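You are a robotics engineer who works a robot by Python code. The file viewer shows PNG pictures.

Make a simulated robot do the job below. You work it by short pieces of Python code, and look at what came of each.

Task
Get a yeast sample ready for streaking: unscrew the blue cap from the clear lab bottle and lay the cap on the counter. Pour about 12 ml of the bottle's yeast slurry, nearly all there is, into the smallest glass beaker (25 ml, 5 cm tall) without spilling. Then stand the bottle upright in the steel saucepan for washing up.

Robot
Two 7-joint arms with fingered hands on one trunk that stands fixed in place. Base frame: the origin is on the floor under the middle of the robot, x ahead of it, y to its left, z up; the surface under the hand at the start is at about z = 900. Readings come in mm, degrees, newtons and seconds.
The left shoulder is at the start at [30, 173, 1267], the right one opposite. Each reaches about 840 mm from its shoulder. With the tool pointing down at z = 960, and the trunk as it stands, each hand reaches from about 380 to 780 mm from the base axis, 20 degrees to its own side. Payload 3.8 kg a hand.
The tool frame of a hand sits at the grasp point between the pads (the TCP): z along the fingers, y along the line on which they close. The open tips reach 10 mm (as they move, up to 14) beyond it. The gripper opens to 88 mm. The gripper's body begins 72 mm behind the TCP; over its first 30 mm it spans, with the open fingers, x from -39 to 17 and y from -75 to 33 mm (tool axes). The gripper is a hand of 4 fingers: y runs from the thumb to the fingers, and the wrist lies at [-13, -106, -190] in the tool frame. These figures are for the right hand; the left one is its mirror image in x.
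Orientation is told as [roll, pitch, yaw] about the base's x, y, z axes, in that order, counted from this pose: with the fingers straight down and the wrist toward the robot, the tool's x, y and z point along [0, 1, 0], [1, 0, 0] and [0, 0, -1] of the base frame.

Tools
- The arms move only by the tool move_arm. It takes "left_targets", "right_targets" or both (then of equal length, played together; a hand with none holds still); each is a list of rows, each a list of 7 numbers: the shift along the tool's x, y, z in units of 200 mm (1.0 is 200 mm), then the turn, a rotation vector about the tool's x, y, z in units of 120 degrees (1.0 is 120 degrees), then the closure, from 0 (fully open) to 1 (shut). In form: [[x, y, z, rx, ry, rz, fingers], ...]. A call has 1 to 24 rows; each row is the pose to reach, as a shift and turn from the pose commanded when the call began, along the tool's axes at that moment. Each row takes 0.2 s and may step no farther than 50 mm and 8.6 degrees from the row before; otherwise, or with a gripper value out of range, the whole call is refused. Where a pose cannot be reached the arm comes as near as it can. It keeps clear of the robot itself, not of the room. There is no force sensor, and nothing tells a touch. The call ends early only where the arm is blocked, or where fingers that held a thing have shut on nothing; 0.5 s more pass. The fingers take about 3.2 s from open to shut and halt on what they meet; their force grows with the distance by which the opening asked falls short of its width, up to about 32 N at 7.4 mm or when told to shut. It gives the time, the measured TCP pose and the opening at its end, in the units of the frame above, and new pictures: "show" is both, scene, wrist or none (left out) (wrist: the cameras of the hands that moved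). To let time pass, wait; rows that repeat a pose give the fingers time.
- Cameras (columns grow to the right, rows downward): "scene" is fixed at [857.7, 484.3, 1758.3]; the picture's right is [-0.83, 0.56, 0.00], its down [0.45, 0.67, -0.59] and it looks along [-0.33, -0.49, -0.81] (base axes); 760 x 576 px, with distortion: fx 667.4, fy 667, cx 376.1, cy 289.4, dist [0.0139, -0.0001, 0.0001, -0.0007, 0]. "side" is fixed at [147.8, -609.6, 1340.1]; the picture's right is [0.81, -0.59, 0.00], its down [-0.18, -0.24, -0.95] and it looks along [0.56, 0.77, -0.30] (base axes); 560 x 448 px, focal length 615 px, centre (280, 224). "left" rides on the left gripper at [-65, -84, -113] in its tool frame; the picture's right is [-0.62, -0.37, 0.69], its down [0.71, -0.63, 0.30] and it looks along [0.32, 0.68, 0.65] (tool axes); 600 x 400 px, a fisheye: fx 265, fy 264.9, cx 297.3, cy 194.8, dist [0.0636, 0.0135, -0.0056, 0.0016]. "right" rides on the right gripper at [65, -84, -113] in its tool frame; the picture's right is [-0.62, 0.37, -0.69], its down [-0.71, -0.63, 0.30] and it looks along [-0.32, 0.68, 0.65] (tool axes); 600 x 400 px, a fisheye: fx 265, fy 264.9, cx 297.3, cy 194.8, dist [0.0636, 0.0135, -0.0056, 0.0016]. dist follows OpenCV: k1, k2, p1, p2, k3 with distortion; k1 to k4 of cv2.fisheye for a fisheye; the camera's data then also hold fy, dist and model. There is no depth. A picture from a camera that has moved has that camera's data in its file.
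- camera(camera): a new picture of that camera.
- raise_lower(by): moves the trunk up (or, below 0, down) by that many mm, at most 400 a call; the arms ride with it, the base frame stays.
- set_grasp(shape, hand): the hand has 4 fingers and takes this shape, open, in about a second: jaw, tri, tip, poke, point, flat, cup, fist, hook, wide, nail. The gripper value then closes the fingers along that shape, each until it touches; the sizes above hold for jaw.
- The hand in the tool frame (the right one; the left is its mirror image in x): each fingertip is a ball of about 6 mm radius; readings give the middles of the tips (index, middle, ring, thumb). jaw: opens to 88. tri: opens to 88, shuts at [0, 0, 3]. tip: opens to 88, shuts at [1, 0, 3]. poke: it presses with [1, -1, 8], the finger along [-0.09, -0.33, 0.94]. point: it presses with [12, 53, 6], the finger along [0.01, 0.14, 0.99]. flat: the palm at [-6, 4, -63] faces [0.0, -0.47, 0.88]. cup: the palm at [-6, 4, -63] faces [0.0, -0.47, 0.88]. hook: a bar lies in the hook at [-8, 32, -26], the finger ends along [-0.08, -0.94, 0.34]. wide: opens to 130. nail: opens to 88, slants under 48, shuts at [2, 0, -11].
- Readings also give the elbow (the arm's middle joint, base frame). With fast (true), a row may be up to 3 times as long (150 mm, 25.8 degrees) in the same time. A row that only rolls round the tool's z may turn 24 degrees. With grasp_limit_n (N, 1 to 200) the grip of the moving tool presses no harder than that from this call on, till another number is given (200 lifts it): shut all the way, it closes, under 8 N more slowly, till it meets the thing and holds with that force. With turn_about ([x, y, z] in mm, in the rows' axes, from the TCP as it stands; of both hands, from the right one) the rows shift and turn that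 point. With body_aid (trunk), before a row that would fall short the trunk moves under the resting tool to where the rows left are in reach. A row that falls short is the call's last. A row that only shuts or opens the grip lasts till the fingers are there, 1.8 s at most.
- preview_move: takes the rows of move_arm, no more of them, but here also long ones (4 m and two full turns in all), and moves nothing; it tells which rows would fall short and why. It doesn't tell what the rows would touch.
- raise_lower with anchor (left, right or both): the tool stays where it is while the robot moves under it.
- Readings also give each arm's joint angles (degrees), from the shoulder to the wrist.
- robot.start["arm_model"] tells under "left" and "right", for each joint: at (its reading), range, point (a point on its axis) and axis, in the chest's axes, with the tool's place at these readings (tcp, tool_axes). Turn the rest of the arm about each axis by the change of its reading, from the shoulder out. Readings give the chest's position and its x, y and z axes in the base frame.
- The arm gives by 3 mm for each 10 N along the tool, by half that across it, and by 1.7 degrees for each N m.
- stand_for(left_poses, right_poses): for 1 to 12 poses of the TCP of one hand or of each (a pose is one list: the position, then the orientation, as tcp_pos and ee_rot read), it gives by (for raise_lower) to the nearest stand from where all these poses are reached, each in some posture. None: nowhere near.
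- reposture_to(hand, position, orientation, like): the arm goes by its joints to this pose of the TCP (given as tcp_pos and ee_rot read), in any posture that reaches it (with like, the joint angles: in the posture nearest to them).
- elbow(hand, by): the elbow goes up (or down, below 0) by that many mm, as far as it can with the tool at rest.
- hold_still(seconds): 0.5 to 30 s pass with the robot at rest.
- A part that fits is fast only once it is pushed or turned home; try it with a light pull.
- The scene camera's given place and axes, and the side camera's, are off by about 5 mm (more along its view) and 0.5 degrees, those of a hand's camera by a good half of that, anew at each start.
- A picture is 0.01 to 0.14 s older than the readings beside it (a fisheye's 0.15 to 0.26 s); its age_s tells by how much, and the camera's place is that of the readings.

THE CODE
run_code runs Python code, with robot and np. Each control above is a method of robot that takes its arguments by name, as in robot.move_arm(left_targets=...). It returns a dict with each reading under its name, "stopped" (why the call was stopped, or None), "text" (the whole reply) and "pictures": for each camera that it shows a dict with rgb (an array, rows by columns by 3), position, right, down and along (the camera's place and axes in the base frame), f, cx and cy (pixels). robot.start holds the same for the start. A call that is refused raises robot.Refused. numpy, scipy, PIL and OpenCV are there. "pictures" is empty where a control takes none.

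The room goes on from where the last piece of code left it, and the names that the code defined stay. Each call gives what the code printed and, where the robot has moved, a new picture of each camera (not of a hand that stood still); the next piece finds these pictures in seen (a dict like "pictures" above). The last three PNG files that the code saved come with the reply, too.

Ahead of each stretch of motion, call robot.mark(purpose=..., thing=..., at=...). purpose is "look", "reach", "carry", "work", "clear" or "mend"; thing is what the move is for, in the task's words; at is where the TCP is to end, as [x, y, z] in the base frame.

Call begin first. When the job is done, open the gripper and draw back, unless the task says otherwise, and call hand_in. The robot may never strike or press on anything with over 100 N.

Request:
begin()

```text
The code runs in /workdir/runs/start0.
t: 0.0
left_tcp_pos: [551.9, 267.8, 1237.9]
left_ee_rot: [0.0, -0.1, 0.0]
left_gripper_width: 87.5
left_shape: jaw
left_fingertips: [[-5.1, 48.7, 1.8], [8.8, 50.4, 2.3], [23.2, 49.8, -0.1], [-0.4, -49.8, 0.9]]
left_joint angles: [-6.1, 19.4, -15.4, 98.3, -16.5, 24.0, -0.6]
left_elbow: [170.7, 265.4, 1546.0]
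right_tcp_pos: [565.0, -228.6, 1209.0]
right_ee_rot: [-0.1, 0.0, -0.1]
right_gripper_width: 87.4
right_shape: jaw
right_fingertips: [[4.8, 48.3, 1.9], [-8.6, 50.2, 2.0], [-22.5, 49.8, -0.3], [0.3, -50.0, 1.1]]
right_joint angles: [-21.6, 26.6, -31.6, 99.6, -2.7, 18.1, -6.8]
right_elbow: [196.1, -221.0, 1542.0]
trunk travel left (down, up): [-274.0, 316.0]
chest position: [1.1, 0.2, 1266.4]
chest axes: [[1.0, 0.0, -0.0003], [0.0, 1.0, 0.0], [0.0003, 0.0, 1.0]]
at 0 s; pictures: scene, right, left, side
```

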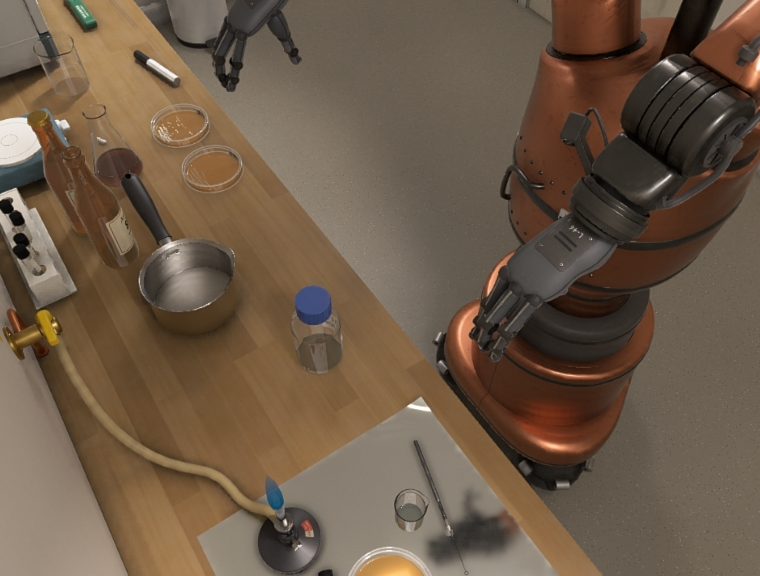

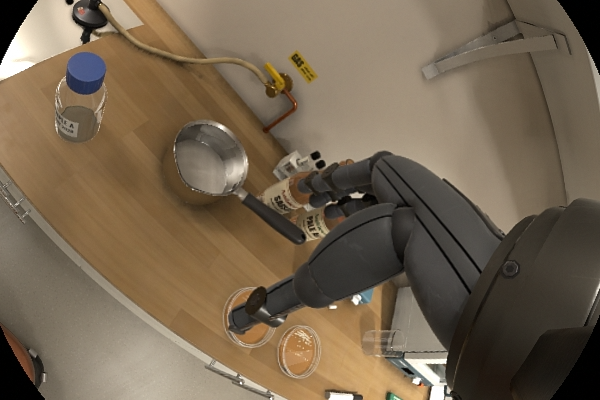

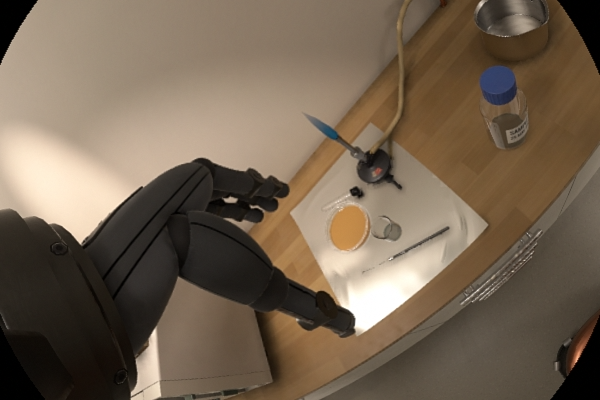

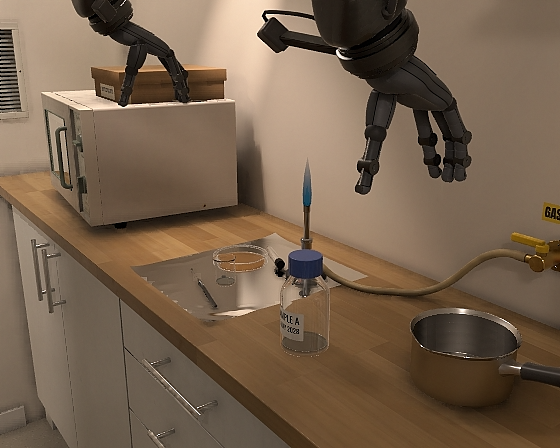

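```python
import cv2, json
from PIL import Image
S=robot.start
print(S.keys())
print(S['arm_model'])
P0=S['pictures']
for k,p in P0.items():
    print(k,{a:b for a,b in p.items() if a!='rgb'})
def crop(p,x0,y0,x1,y1,s,name,grid=10):
    im=p['rgb'] if isinstance(p,dict) else p
    c=im[y0:y1,x0:x1]
    c=cv2.resize(c,None,fx=s,fy=s,interpolation=cv2.INTER_CUBIC).copy()
    if grid:
        for x in range((x0//grid+1)*grid,x1,grid):
            X=int((x-x0+0.5)*s); cv2.line(c,(X,0),(X,8),(255,255,0),1); cv2.putText(c,str(x),(X-12,20),0,0.35,(255,255,0),1)
        for y in range((y0//grid+1)*grid,y1,grid):
            Y=int((y-y0+0.5)*s); cv2.line(c,(0,Y),(8,Y),(255,255,0),1); cv2.putText(c,str(y),(10,Y+4),0,0.35,(255,255,0),1)
    if name: Image.fromarray(c).save(name)
    return c
crop(P0['scene'],270,275,370,385,8,'a.png');crop(P0['side'],190,220,350,370,6,'b.png');crop(P0['scene'],340,460,480,576,7,'c.png')
```

```text
dict_keys(['stopped', 'text', 't', 'left_tcp_pos', 'left_ee_rot', 'left_gripper_width', 'left_shape', 'left_fingertips', 'left_joint angles', 'left_elbow', 'right_tcp_pos', 'right_ee_rot', 'right_gripper_width', 'right_shape', 'right_fingertips', 'right_joint angles', 'right_elbow', 'trunk travel left (down, up)', 'chest position', 'chest axes', 'pictures', 'arm_model'])
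{'left': {'at': [-6.09, 19.43, -15.37, 98.33, -16.52, 23.99, -0.63], 'range': [[-129.0, 129.0], [-84.0, 118.0], [-147.0, 147.0], [2.0, 147.0], [-164.0, 164.0], [-115.0, 115.0], [-172.0, 172.0]], 'point': [[29.7, 119.2, -148.3], [29.6, 173.4, 0.3], [61.6, 201.5, 87.1], [169.3, 268.6, 277.1], [269.0, 279.5, 260.6], [446.0, 280.4, 162.6], [488.2, 280.4, 106.7]], 'axis': [[-0.0003, 0.3429, 0.9394], [0.1062, 0.9341, -0.3409], [-0.3305, -0.2902, -0.8981], [-0.1462, 0.9558, -0.2551], [-0.8747, -0.0045, 0.4846], [-0.0087, 0.9999, -0.0065], [-0.6021, 0.0, 0.7984]], 'slides': [False, False, False, False, False, False, False], 'tcp': [552.0, 267.8, -27.2], 'tool_axes': [[0.0, 1.0, 0.0001], [1.0, 0.0, 0.0004], [0.0004, 0.0, -1.0]]}, 'right': {'at': [-21.65, 26.63, -31.64, 99.64, -2.69, 18.11, -6.83], 'range': [[-129.0, 129.0], [-84.0, 118.0], [-147.0, 147.0], [2.0, 147.0], [-164.0, 164.0], [-115.0, 115.0], [-172.0, 172.0]], 'point': [[29.7, -119.2, -148.3], [29.6, -173.5, 0.3], [69.9, -188.1, 87.0], [195.8, -224.5, 274.1], [293.7, -233.7, 248.3], [459.4, -241.2, 132.3], [501.5, -241.2, 76.4]], 'axis': [[0.0003, 0.3429, -0.9394], [-0.369, 0.8731, 0.3186], [0.4163, -0.1512, 0.8966], [0.1217, 0.9865, 0.1099], [0.8186, -0.0372, -0.5732], [0.0952, 0.9929, 0.0716], [0.602, -0.0001, -0.7985]], 'slides': [False, False, False, False, False, False, False], 'tcp': [565.3, -228.6, -57.4], 'tool_axes': [[0.0003, 1.0, 0.0001], [1.0, -0.0003, 0.0003], [0.0003, 0.0001, -1.0]]}}
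scene {'position': array([ 857.7,  484.3, 1758.3]), 'right': array([-0.8307,  0.5568,  0.    ]), 'down': array([ 0.4497,  0.6708, -0.5898]), 'along': array([-0.3284, -0.4899, -0.8076]), 'f': 667.4, 'cx': 376.1, 'cy': 289.4, 'fy': 667.0, 'dist': array([ 0.0139, -0.0001,  0.0001, -0.0007,  0.    ]), 'model': 'radial', 'age_s': 0.018}
right {'position': array([ 481.5, -162.9, 1321.5]), 'right': array([ 0.3678, -0.62  ,  0.6931]), 'down': array([-0.6305, -0.7141, -0.3042]), 'along': array([ 0.6835, -0.3251, -0.6535]), 'f': 265.0, 'cx': 297.3, 'cy': 194.8, 'fy': 264.9, 'dist': array([ 0.0636,  0.0135, -0.0056,  0.0016]), 'model': 'fisheye', 'age_s': 0.246}
left {'position': array([ 467.6,  202.1, 1352.1]), 'right': array([-0.3678, -0.6214, -0.6918]), 'down': array([-0.6305,  0.7135, -0.3056]), 'along': array([ 0.6835,  0.3238, -0.6542]), 'f': 265.0, 'cx': 297.3, 'cy': 194.8, 'fy': 264.9, 'dist': array([ 0.0636,  0.0135, -0.0056,  0.0016]), 'model': 'fisheye', 'age_s': 0.21}
side {'position': array([ 147.8, -609.6, 1340.1]), 'right': array([ 0.81  , -0.5865,  0.    ]), 'down': array([-0.1752, -0.242 , -0.9543]), 'along': array([ 0.5597,  0.773 , -0.2988]), 'f': 615.4, 'cx': 280.0, 'cy': 224.0, 'age_s': 0.04}
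at 0 s; pictures: a.png, b.png, c.png
```

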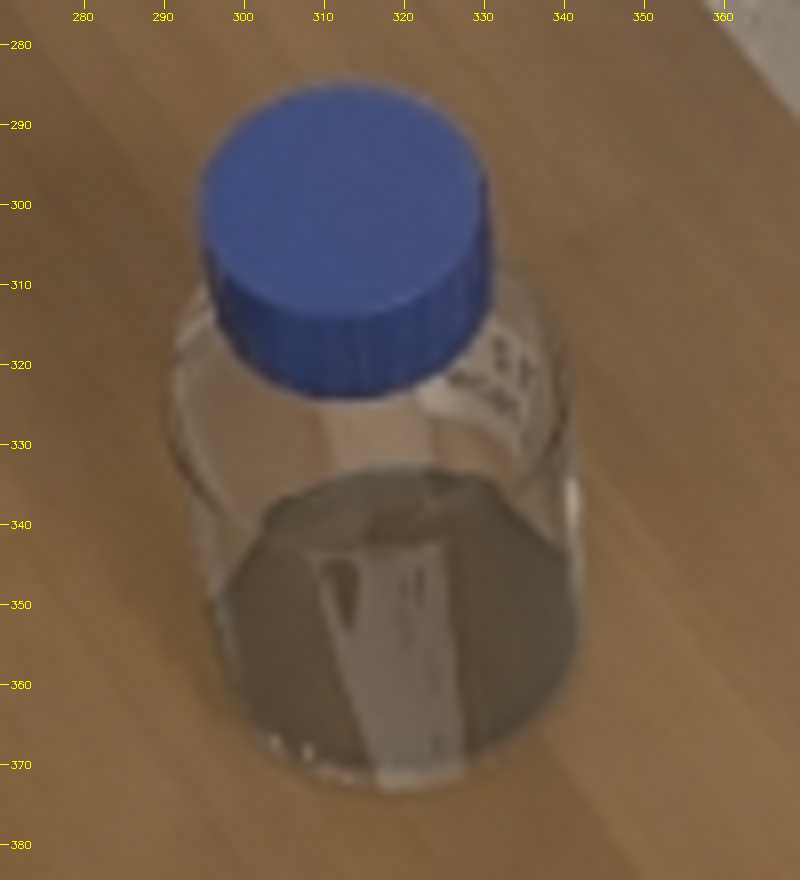

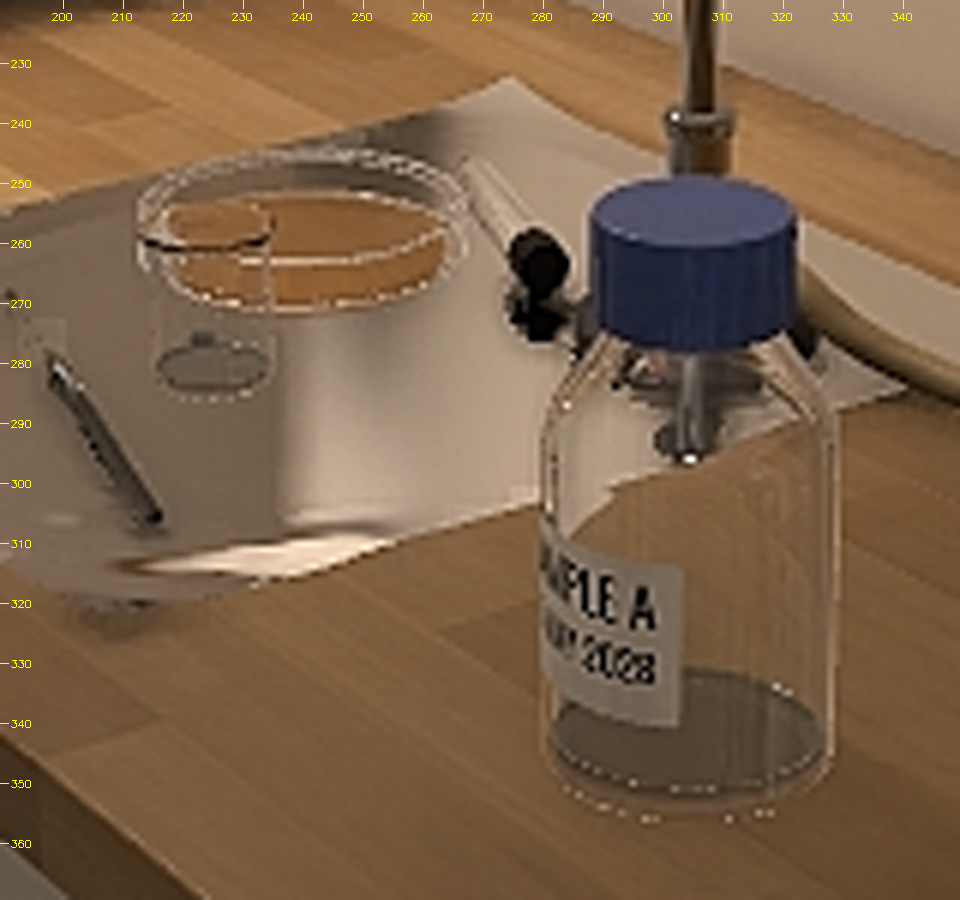

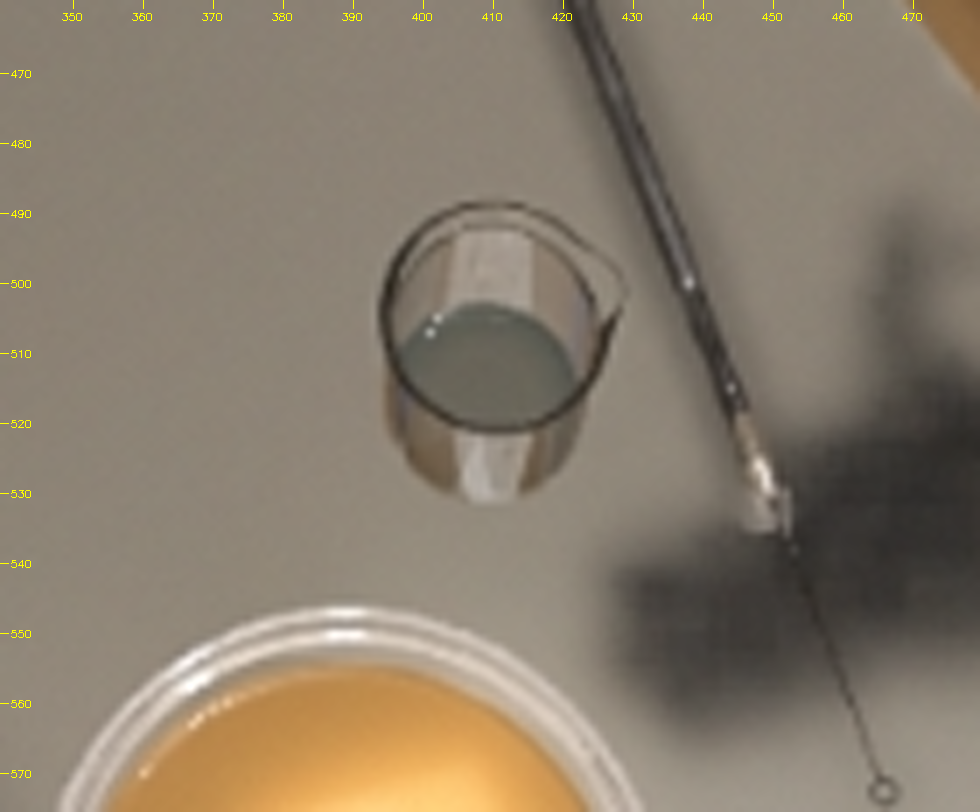

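```python
from scipy.spatial.transform import Rotation as Rot
from scipy.optimize import least_squares
np.set_printoptions(precision=2,suppress=True,linewidth=160)
def Kof(p): return np.array([[p['f'],0,p['cx']],[0,p.get('fy',p['f']),p['cy']],[0,0,1.]])
def Rc(p): return np.array([p['right'],p['down'],p['along']],float)
def ray(p,uv):
    uv=np.array(uv,float).reshape(1,1,2)
    if p.get('model')=='fisheye': n=cv2.fisheye.undistortPoints(uv,Kof(p),np.array(p['dist'],float))
    else: n=cv2.undistortPoints(uv,Kof(p),np.array(p.get('dist',[0,0,0,0,0]),float))
    d=Rc(p).T@np.r_[n.ravel(),1]; return np.array(p['position'],float),d/np.linalg.norm(d)
def proj(p,X):
    X=np.array(X,float).reshape(-1,3); C=(X-p['position'])@Rc(p).T
    if p.get('model')=='fisheye':
        r=np.hypot(C[:,0],C[:,1]); th=np.arctan2(r,C[:,2]);k=p['dist']
        td=th*(1+k[0]*th**2+k[1]*th**4+k[2]*th**6+k[3]*th**8)
        return np.c_[p['f']*td*C[:,0]/r+p['cx'],p['fy']*td*C[:,1]/r+p['cy']]
    return cv2.projectPoints(C,np.zeros(3),np.zeros(3),Kof(p),np.array(p.get('dist',[0,0,0,0,0]),float))[0].reshape(-1,2)
def onz(p,uv,z):
    o,d=ray(p,uv); return o+d*(z-o[2])/d[2]
def tri(obs):
    A=np.zeros((3,3));b=np.zeros(3);rs=[ray(p,uv) for p,uv in obs]
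    for o,d in rs:
        M=np.eye(3)-np.outer(d,d);A+=M;b+=M@o
    X=np.linalg.solve(A,b); return X,np.array([np.linalg.norm(np.cross(X-o,d)) for o,d in rs])
sc,sd,cl,cr=P0['scene'],P0['side'],P0['left'],P0['right']
print('cap top',tri([(sc,(312.6,299.3)),(sd,(305,254.5))]))
print('bottle bottom',tri([(sc,(319,354)),(sd,(304.3,345.5))]))
print('beaker rim',tri([(sc,(410.3,505)),(sd,(224.5,257))]))
print('beaker bottom',tri([(sc,(409,517)),(sd,(225,282.5))]))
print('foil corner',tri([(sc,(197,539)),(sd,(368,276))]))
crop(cl,465,55,545,160,9,'a.png');crop(cr,45,45,125,150,9,'b.png');crop(cl,320,190,420,270,9,'c.png')
```

```text
cap top (array([ 645.6 ,   18.76, 1045.09]), array([0.06, 0.06]))
bottle bottom (array([646.26,  17.93, 904.5 ]), array([0.4, 0.4]))
beaker rim (array([675.09, 287.24, 953.81]), array([0.66, 0.66]))
beaker bottom (array([674.23, 286.65, 904.83]), array([0.63, 0.63]))
foil corner (array([908.86, 160.78, 902.97]), array([0.11, 0.11]))
at 0 s; pictures: a.png, b.png, c.png
```

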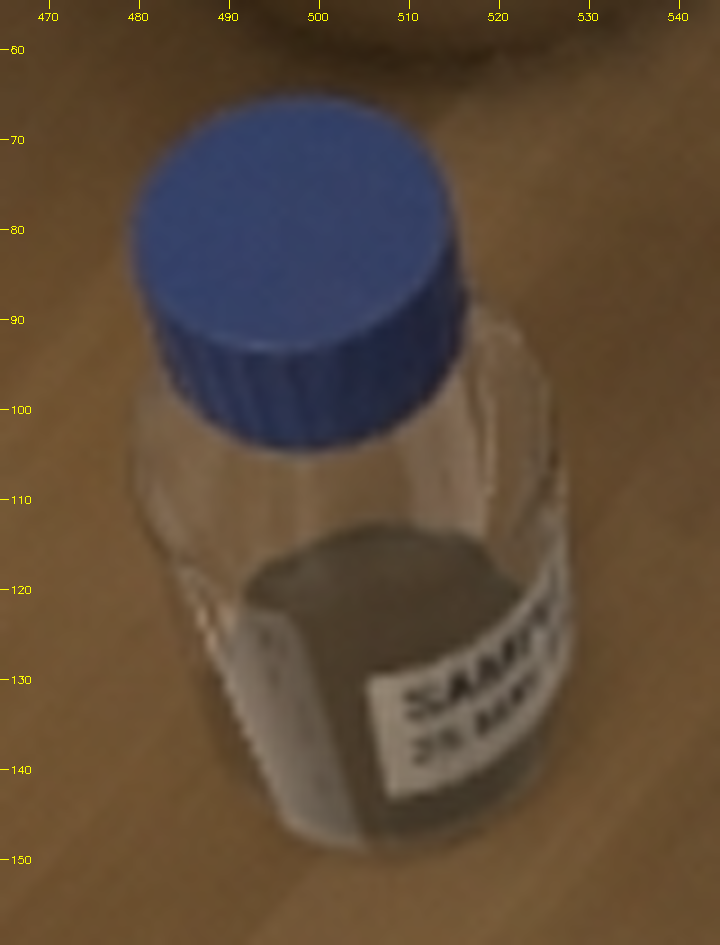

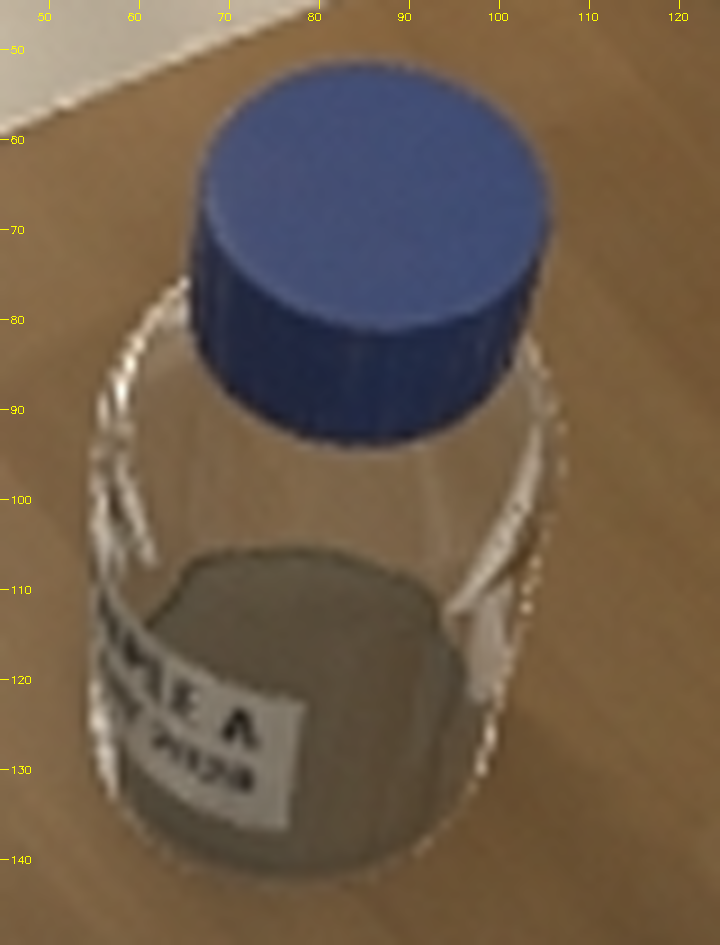

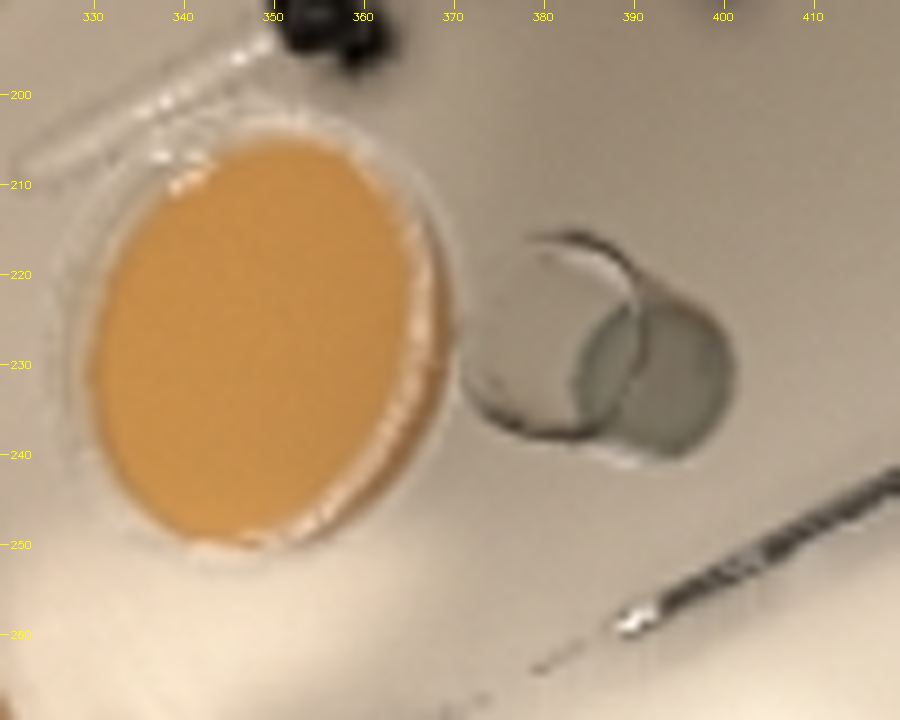

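```python
print('cap top hands',tri([(cl,(497,79.3)),(cr,(86.5,66.3))]))
print('cap top all',tri([(cl,(497,79.3)),(cr,(86.5,66.3)),(sc,(312.6,299.3)),(sd,(305,254.5))]))
print('beaker bottom',tri([(cl,(392.3,231.5)),(sd,(225,281))]),tri([(cl,(392.3,231.5)),(sc,(409,516)),(sd,(225,281))]))
print('flame tip',tri([(cl,(303,112)),(sd,(307.5,156))]))
print('burner top',tri([(cl,(337,138)),(sd,(307,206))]))
crop(sc,110,160,260,345,5,'a.png');crop(sd,395,295,560,420,6,'b.png');crop(cr,150,110,320,255,6,'c.png')
```

```text
cap top hands (array([ 652.1 ,   22.67, 1038.38]), array([2.17, 2.17]))
cap top all (array([ 648.1 ,   21.35, 1043.91]), array([5.03, 2.67, 3.64, 0.43]))
beaker bottom (array([679.05, 293.52, 904.87]), array([1.33, 1.33])) (array([675.85, 289.03, 909.2 ]), array([3.76, 2.73, 2.51]))
flame tip (array([ 816.78,  233.65, 1127.56]), array([2.36, 2.36]))
burner top (array([ 818.83,  235.16, 1035.86]), array([1.47, 1.47]))
at 0 s; pictures: a.png, b.png, c.png
```

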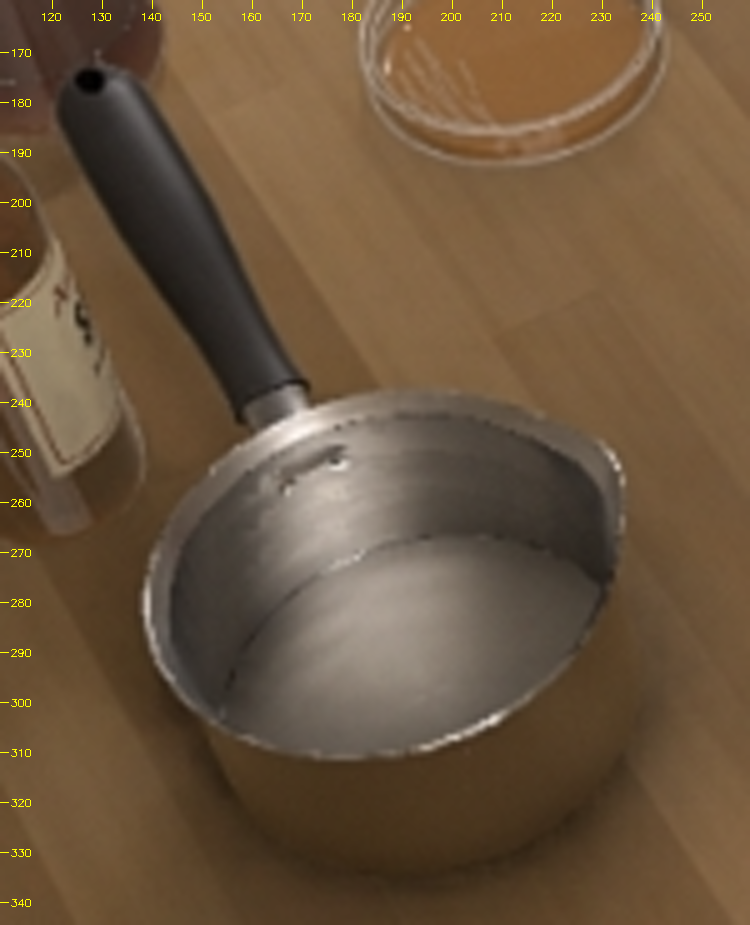

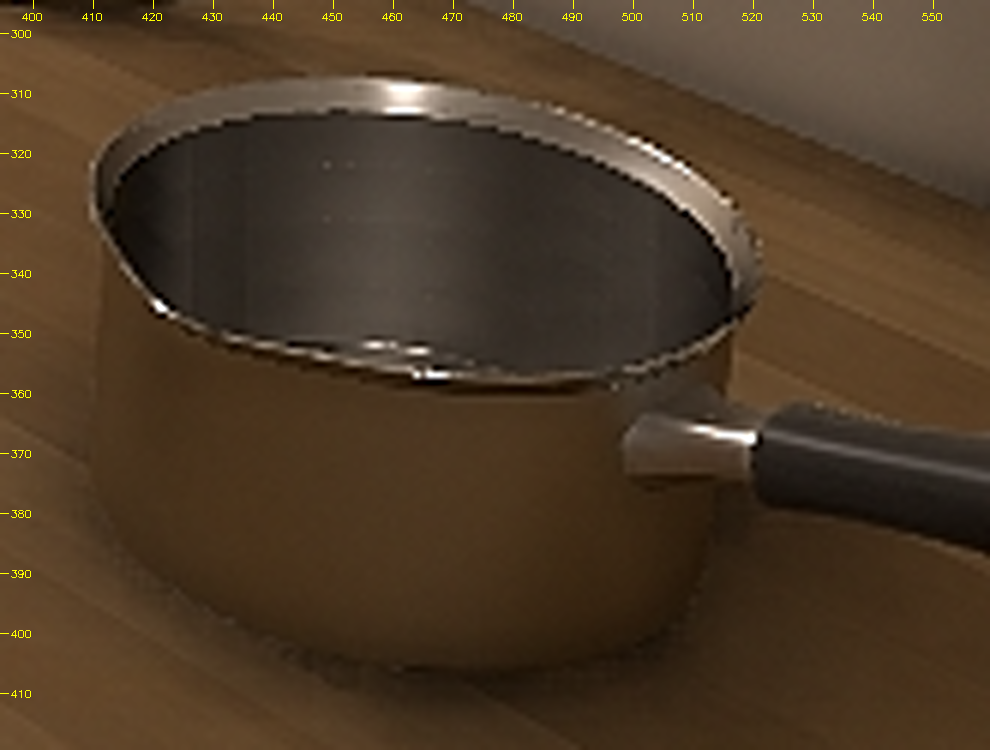

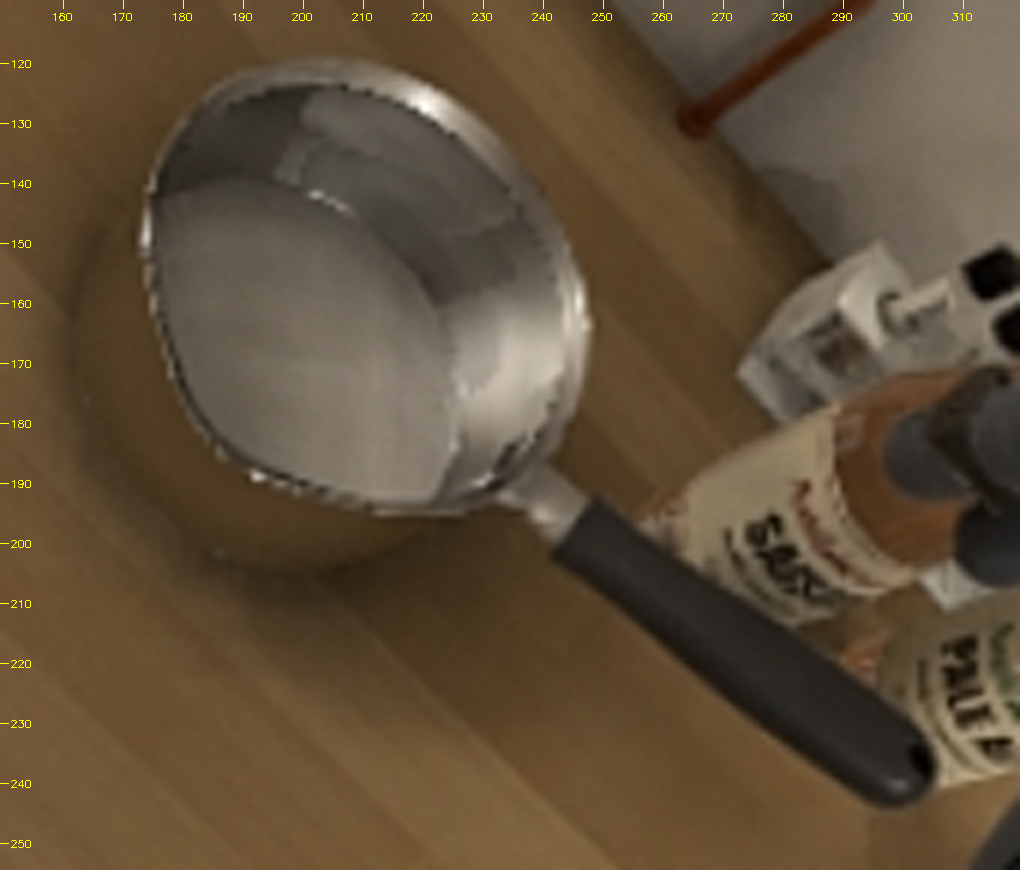

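```python
def fitcirc(obs,x0):
    def res(x):
        r=[]
        for p,uvs in obs:
            for uv in uvs:
                X=onz(p,uv,x[2]); r.append(np.hypot(X[0]-x[0],X[1]-x[1])-x[3])
        return np.array(r)
    s=least_squares(res,x0); return s.x,np.std(s.fun)
pan_sc=[(138,281),(143,264),(152,253),(190,237),(205,238.5),(225,290),(208,304),(180,311),(160,308),(143,296)]
pan_sd=[(409.5,327),(420,313),(440,307.5),(462,307),(490,312),(510,321),(521.5,337),(510,352),(490,357.5),(466,357.5)]
pan_cr=[(173,148),(180,128),(200,119),(222,123),(240,141),(248,164),(244,181),(220,195),(176,165)]
print(fitcirc([(sc,pan_sc),(sd,pan_sd)],[760,-120,980,70]))
print(fitcirc([(sc,pan_sc),(sd,pan_sd),(cr,pan_cr)],[760,-120,980,70]))
print('handle end',tri([(sc,(127.5,175.5)),(cr,(303,237))]))
R0=np.array([[0,1,0],[1,0,0],[0,0,-1.]]).T
def Rof(e): return Rot.from_euler('xyz',e,degrees=True).as_matrix()@R0
def eof(R): return Rot.from_matrix(R@R0.T).as_euler('xyz',degrees=True)
def tips(r,h):
    return np.array(r[h+'_tcp_pos'])+np.array(r[h+'_fingertips'])@Rof(r[h+'_ee_rot']).T
def ov(p,X,x0,y0,x1,y1,s,name,grid=10,col=(0,255,0),rad=2):
    c=crop(p,x0,y0,x1,y1,s,None,grid)
    for u,v in proj(p,X):
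        cv2.circle(c,(int((u-x0+.5)*s),int((v-y0+.5)*s)),rad,col,-1)
    if name: Image.fromarray(c).save(name)
    return c
T=np.r_[tips(S,'left'),tips(S,'right')]
print(proj(sc,T),proj(sd,T))
ov(sc,T,200,20,320,100,8,'a.png');ov(sd,T,340,130,480,210,8,'b.png');ov(sd,T,105,60,205,120,8,'c.png');
```

```text
(array([ 755.72, -172.47,  975.7 ,   69.41]), np.float64(1.32643103304733))
(array([ 755.59, -170.88,  975.49,   69.35]), np.float64(2.1488957011059617))
handle end (array([ 754.49, -373.56, 1006.66]), array([2.81, 2.81]))
[[474.03 336.81]
 [482.11 348.75]
 [493.17 358.51]
 [557.12 291.59]
 [229.36  90.3 ]
 [223.48  85.47]
 [218.73  78.38]
 [293.35  62.66]] [[187.04 101.24]
 [183.88 100.71]
 [179.26  98.42]
 [125.73 104.7 ]
 [435.12 174.67]
 [447.36 177.01]
 [459.06 177.36]
 [364.07 189.27]]
at 0 s; pictures: a.png, b.png, c.png
```

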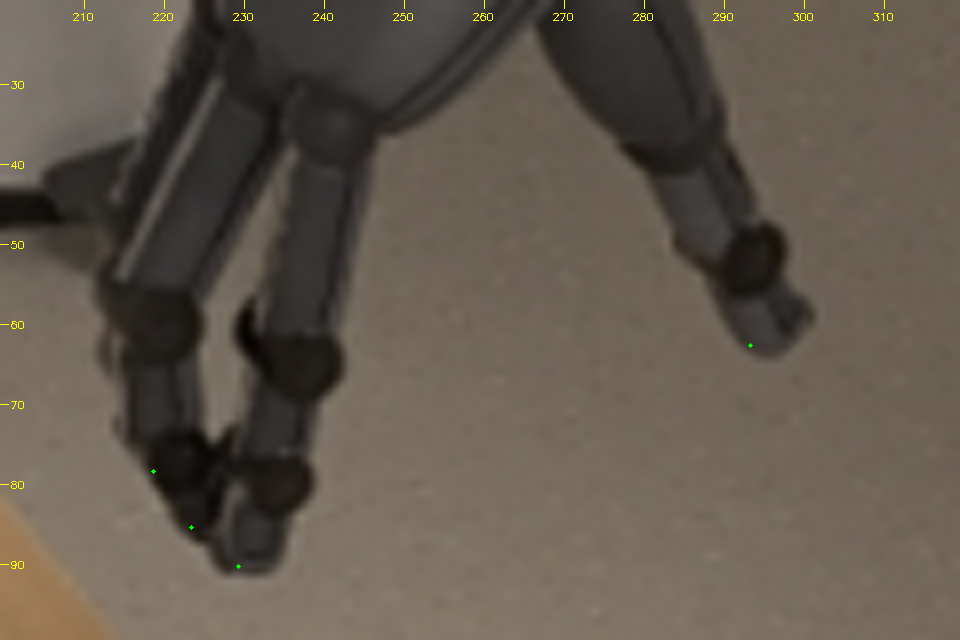

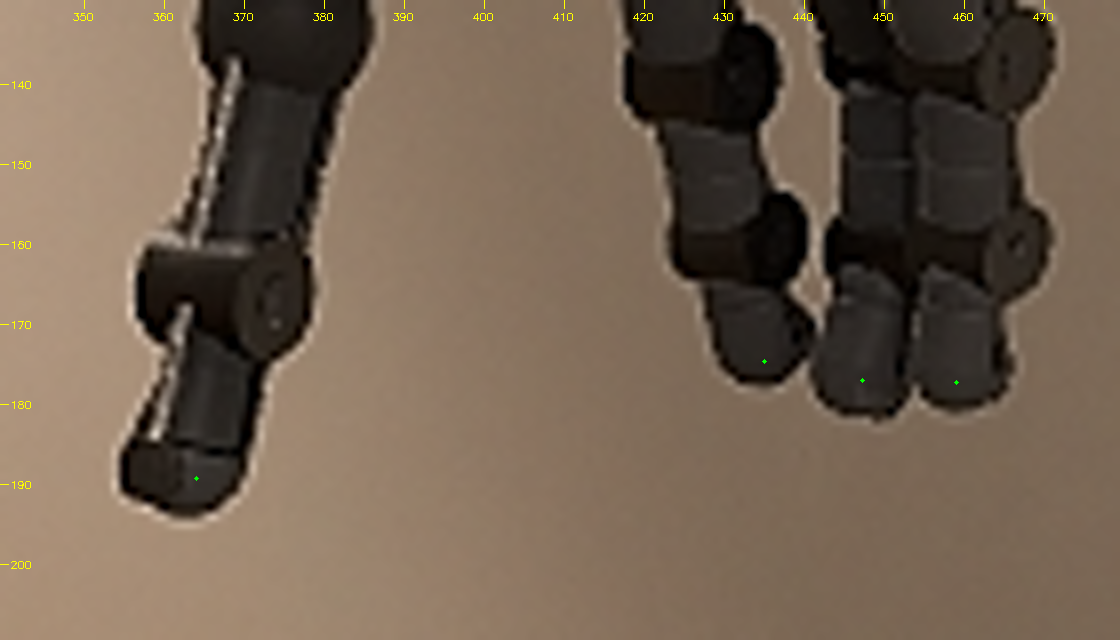

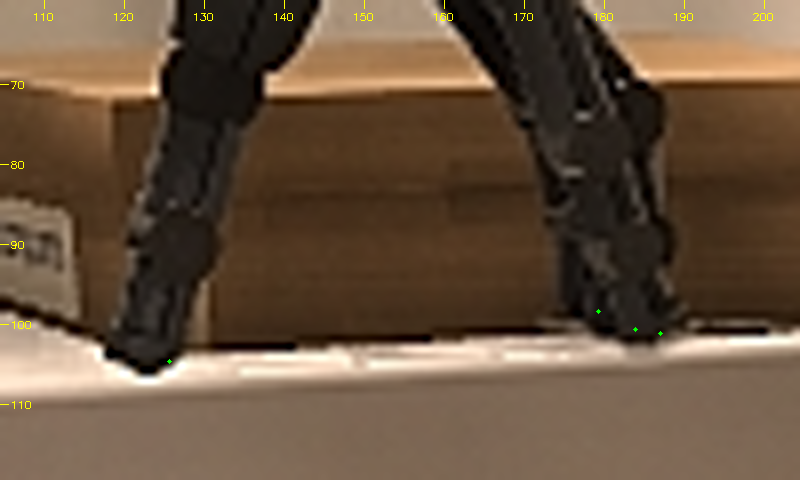

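```python
ov(sc,T,455,270,575,375,8,'a.png');ov(cl,T,190,110,500,350,4,'b.png',grid=20);ov(cr,T,200,130,420,360,4,'c.png',grid=20);
```

```text
at 0 s; pictures: a.png, b.png, c.png
```

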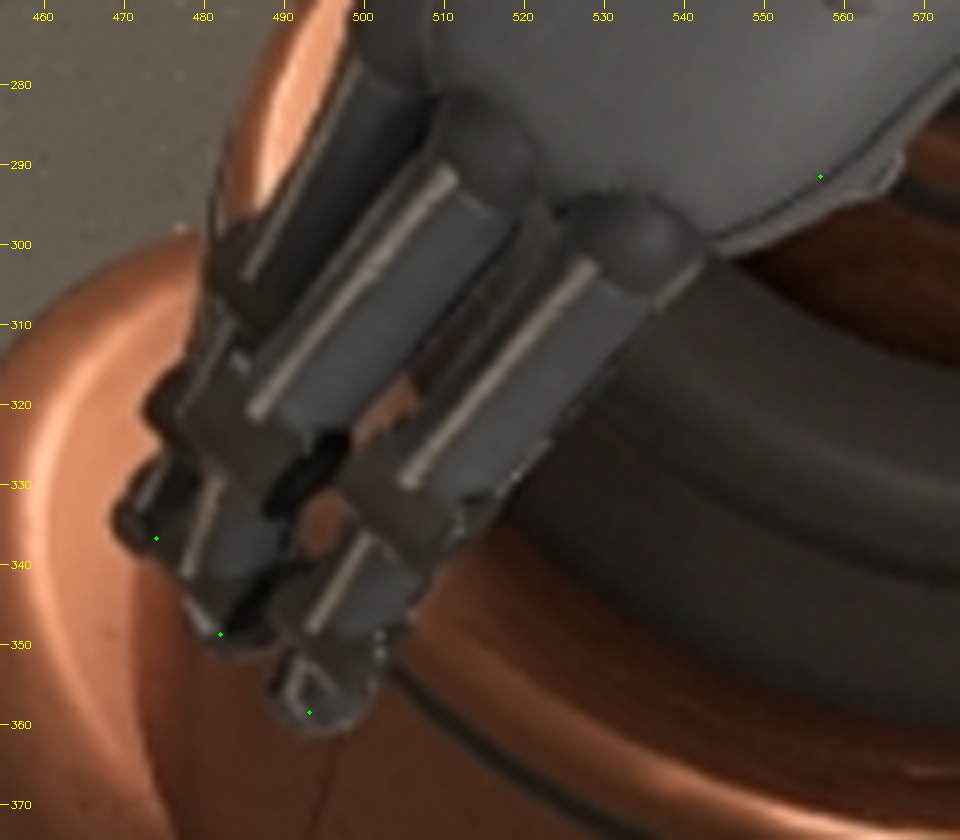

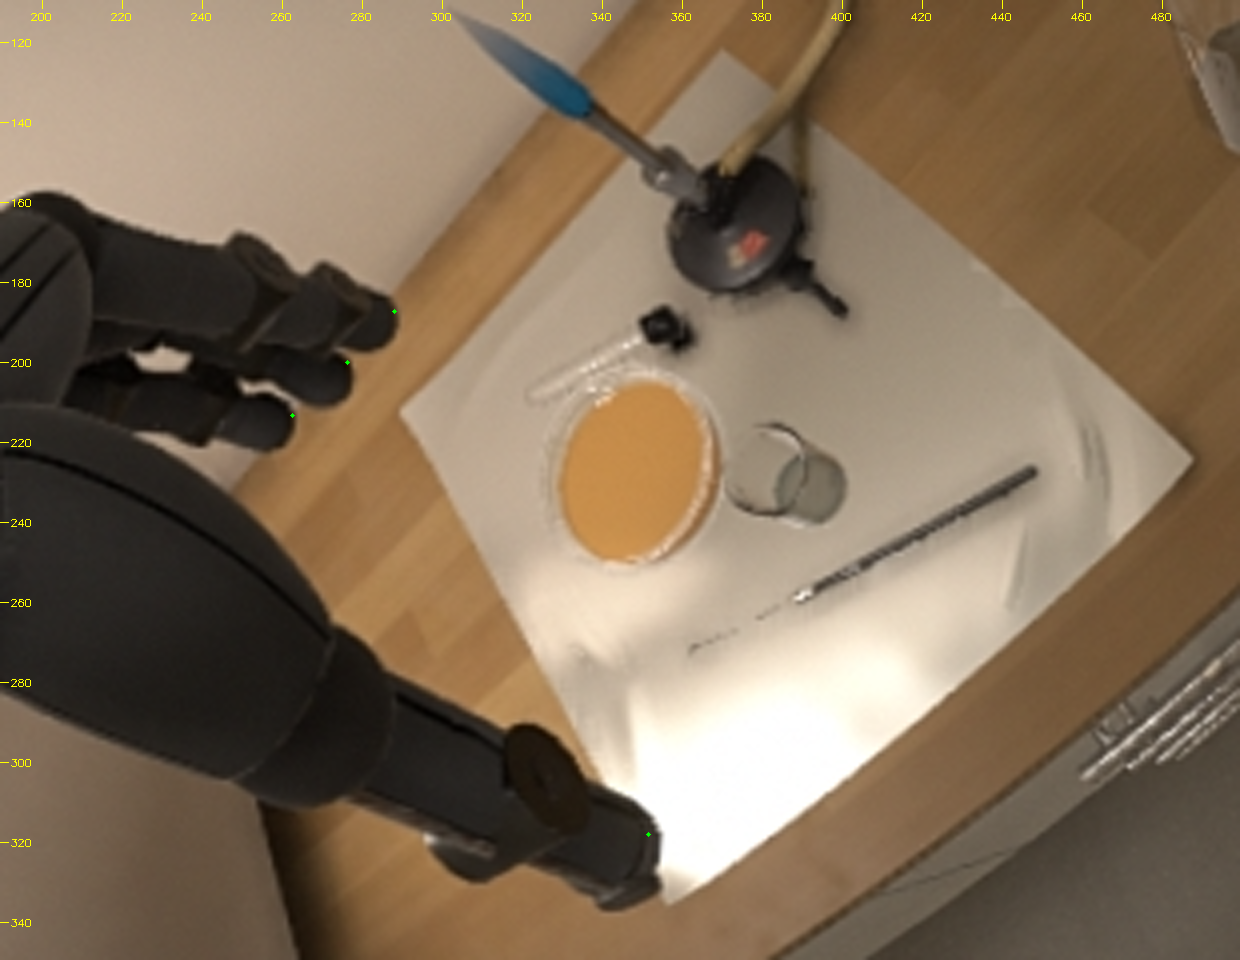

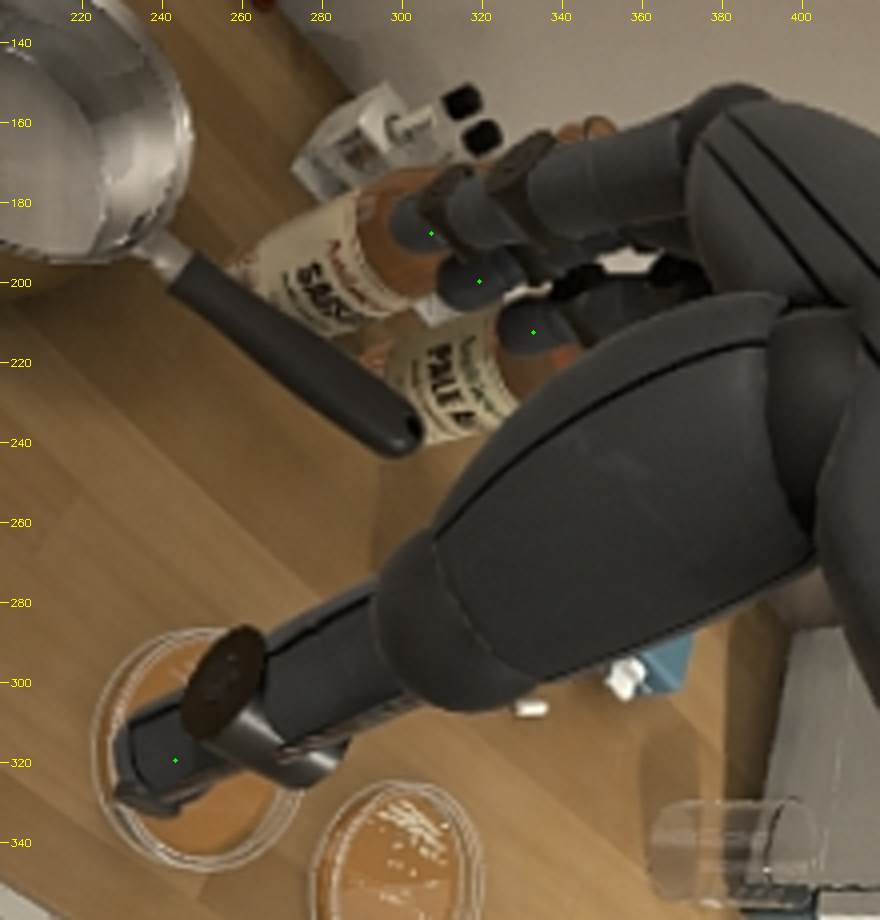

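```python
def sheet(items,name,h=14,s=10,cols=4):
    ims=[]
    for p,(u,v) in items:
        im=p['rgb'];H,W=im.shape[:2]
        x0=int(np.clip(u-h,0,W-2*h));y0=int(np.clip(v-h,0,H-2*h))
        c=crop(p,x0,y0,x0+2*h,y0+2*h,s,None,5)
        cv2.circle(c,(int((u-x0+.5)*s),int((v-y0+.5)*s)),2,(0,255,0),-1)
        ims.append(c)
    while len(ims)%cols: ims.append(ims[0]*0)
    Image.fromarray(np.vstack([np.hstack(ims[i:i+cols]) for i in range(0,len(ims),cols)])).save(name)
ties={
'foilA':{'scene':(197,538.5),'side':(368,276),'left':(370,121.7),'right':(141,27)},
'foilB':{'scene':(421,396),'side':(208,326),'left':(488,224)},
'foilC':{'side':(132,266),'left':(356.5,336)},
'foilD':{'side':(275,232),'left':(289,212)},
'loop':{'scene':(416,441),'side':(215,305.5),'left':(448.5,227)},
'burner':{'scene':(277,504),'side':(307,206),'left':(336,136.5)},
}
it=[(P0[c],uv) for k,d in ties.items() for c,uv in d.items()]
sheet(it,'a.png',cols=5)
```

```text
at 0 s; pictures: a.png
```

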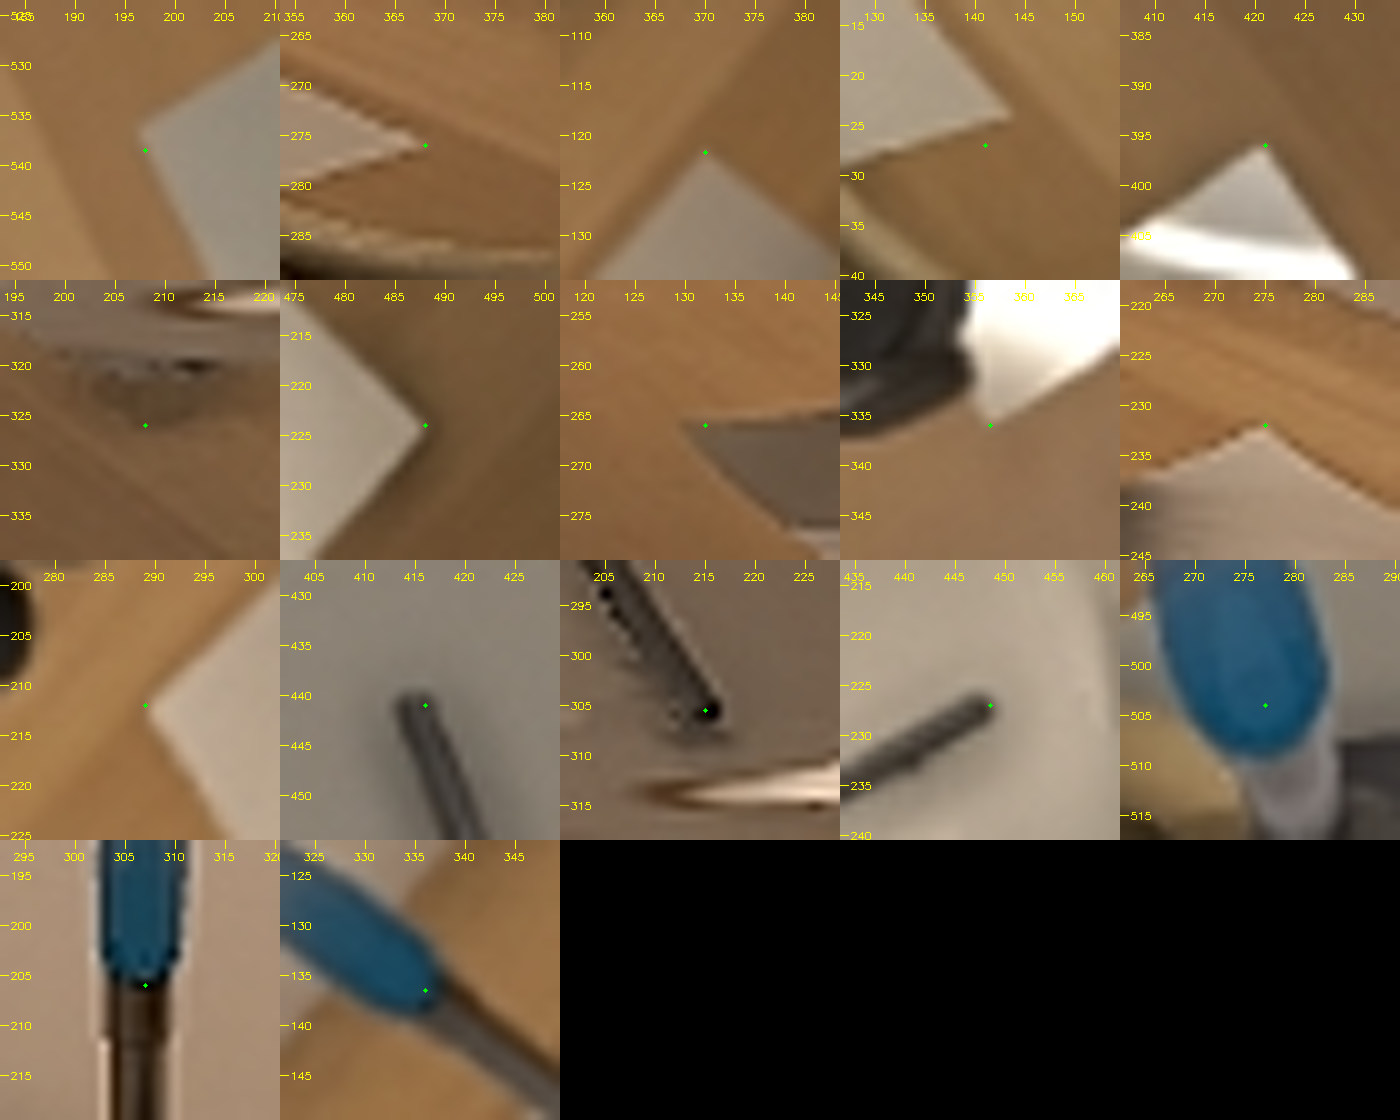

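```python
for k in P0: P0[k]['name']=k
ties={
'foilA':[(sc,(196.2,536.5)),(sd,(368.5,276)),(cl,(369.8,121.6)),(cr,(144,24))],
'foilB':[(sc,(420.8,395.9)),(cl,(488,224.2))],
'foilC':[(sd,(129.3,265.8)),(cl,(356.3,336.1))],
'foilD':[(sd,(275,232)),(cl,(289,212.3))],
'loop':[(sc,(414.8,440.6)),(sd,(215.2,305.3)),(cl,(448.3,227))],
'burner':[(sc,(277,505.5)),(sd,(306.4,205)),(cl,(335.8,136.3))],
'cap':[(cl,(497,79.5)),(cr,(86.5,66.2)),(sc,(312.6,299.3)),(sd,(305,254.5))],
'beak':[(cl,(392.3,231.5)),(sc,(409,515.5)),(sd,(225,280.7))],
'hole':[(sc,(127.5,175.5)),(cr,(303,236.5))],
}
# known fingertips
known=[(sc,T[4],(230.8,87)),(sc,T[7],(295.3,59.5)),(sc,T[2],(494.3,355.3)),
(sd,T[4],(434.7,171.3)),(sd,T[5],(447,175.5)),(sd,T[6],(459.5,174.7)),(sd,T[7],(363.5,187.3)),(sd,T[3],(123.5,102)),
(cl,T[0],(281,189.8)),(cl,T[1],(270.3,203.8)),(cl,T[2],(256,215)),
(cr,T[4],(304.8,185.3)),(cr,T[5],(316.5,199.7)),(cr,T[6],(331.3,210.8))]
CN=['scene','side','left','right']
def corr(p,x):
    q=dict(p);R=Rc(p); q['position']=np.array(p['position'])+R.T@x[:3]
    R2=Rot.from_rotvec(np.radians(x[3:6])).as_matrix()@R
    q['right'],q['down'],q['along']=R2; return q
def BA(ties,known,flat=('foilA','foilB','foilC','foilD')):
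    names=list(ties); X0=np.array([tri(ties[n])[0] for n in names])
    def res(x):
        C={n:x[6*i:6*i+6] for i,n in enumerate(CN)};X=x[24:].reshape(-1,3);r=[]
        for n in CN: r+=list(C[n]/(np.array([4,4,7,.4,.4,.4]) if n[0]=='s' else np.array([2.5,2.5,3.5,.25,.25,.25])))
        for n,Xi in zip(names,X):
            for p,uv in ties[n]: r+=list((proj(corr(p,C[p['name']]),Xi)[0]-uv)/0.5)
        for p,Xi,uv in known: r+=list((proj(corr(p,C[p['name']]),Xi)[0]-uv)/(0.9 if p['name'][0]=='s' else 1.5))
        z=np.array([X[names.index(n)][2] for n in flat]); r+=list((z-z.mean())/0.5)
        return np.array(r)
    s=least_squares(res,np.r_[np.zeros(24),X0.ravel()])
    C={n:s.x[6*i:6*i+6] for i,n in enumerate(CN)}
    sig=np.sqrt(np.diag(np.linalg.inv(s.jac.T@s.jac)))[24:].reshape(-1,3)
    for n in CN: print(n,C[n])
    for n,Xi,sg in zip(names,s.x[24:].reshape(-1,3),sig): print(n,Xi,sg)
    print('rms',np.sqrt(np.mean(s.fun**2)),np.abs(s.fun).max())
    return C
CC=BA(ties,known)
def fix(p,n=None): 
    if n: p['name']=n
    return corr(p,CC[p['name']])
sc2,sd2,cl2,cr2=[fix(p) for p in (sc,sd,cl,cr)]
print(fitcirc([(sc2,pan_sc),(sd2,pan_sd),(cr2,pan_cr)],[760,-120,980,70]))
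```

```text
scene [-0.02 -0.09  0.22  0.28  0.12  0.02]
side [ 0.66  0.6   4.77  0.16 -0.09  0.19]
left [ 4.11 -1.21 -2.3  -0.14 -0.18 -0.13]
right [ 1.05  1.   -1.21  0.01 -0.2  -0.04]
foilA [912.07 159.84 901.16] [1.53 1.07 1.64]
foilB [566.75 159.49 901.91] [1.13 1.04 1.71]
foilC [566.59 461.02 901.67] [1.39 1.97 1.72]
foilD [915.27 464.53 901.79] [2.49 2.32 1.76]
loop [611.69 208.89 901.94] [1.08 1.   1.45]
burner [ 817.45  229.43 1036.19] [1.13 0.89 1.28]
cap [ 648.68   19.38 1041.27] [0.79 0.81 0.87]
beak [677.45 287.2  903.69] [1.17 1.1  1.57]
hole [ 759.09 -377.49 1001.35] [1.29 1.96 2.13]
rms 0.5359478265031966 1.7826759098308003
(array([ 759.77, -170.47,  972.3 ,   69.48]), np.float64(1.3894297431025306))
at 0 s; pictures: none, as the robot has not moved
```

```python
B=np.array([648.7,19.4]);K=np.array([677.6,287.3]);PAN=np.array([759.8,-170.5])
def circ(c,z,r,n=48): 
    a=np.linspace(0,2*np.pi,n,endpoint=False); return np.c_[c[0]+r*np.cos(a),c[1]+r*np.sin(a),np.full(n,z)]
X=np.r_[circ(B,1041.3,23.6),circ(B,1016,23.6),circ(B,903,35),circ(B,988,35),circ(K,951,18.5,24),circ(K,901.5,17,24)]
ov(sd2,X,200,235,345,365,8,'a.png',rad=1);ov(sc2,X,270,275,370,385,8,'b.png',rad=1)
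a=ov(sc2,X,380,475,440,540,10,None,rad=1);b=ov(cl2,X,355,195,415,260,10,None,rad=1);Image.fromarray(np.hstack([a,b])).save('c.png')
for n,uv,z in [('edge',(420,365),900),('edge',(560,523),900),('edge',(200,85),900),('wall',(100,530),900),('dish',(389,583),915),('dish1',(212,165),915),('dish2',(180,122),915),('beer',(119,250),900),('beer2',(90,215),900),('hose',(200,470),905),('hose',(130,440),910),('hose',(240,500),910),('loopend',(466,572),901),('burner',(290,540),910),('bigbeak',(68,83),900)]:
    print(n,onz(sc2,uv,z))
print('microwave',onz(sd2,(120,228),900),onz(sd2,(238,207),910))
print('beer top',tri([(sc2,(71,153)),(cr2,(343,163))]))
```

```text
edge [536.63 117.16 900.  ]
edge [523.34 399.77 900.  ]
edge [ 526.47 -658.09  900.  ]
wall [1008.77   84.8   900.  ]
dish [744.99 340.81 915.  ]
dish1 [ 611.89 -417.47  915.  ]
dish2 [ 611.47 -557.2   915.  ]
beer [ 822.7 -335.9  900. ]
beer2 [ 835.33 -437.8   900.  ]
hose [871.9   85.77 905.  ]
hose [932.07  -2.57 910.  ]
hose [846.32 152.7  910.  ]
loopend [658.6  379.96 901.  ]
burner [817.7  231.37 910.  ]
bigbeak [ 746.61 -811.78  900.  ]
microwave [645.95 702.66 900.  ] [943.58 665.34 910.  ]
beer top (array([ 821.94, -311.62, 1124.37]), array([6.36, 6.36]))
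at 0 s; pictures: a.png, b.png, c.png
```

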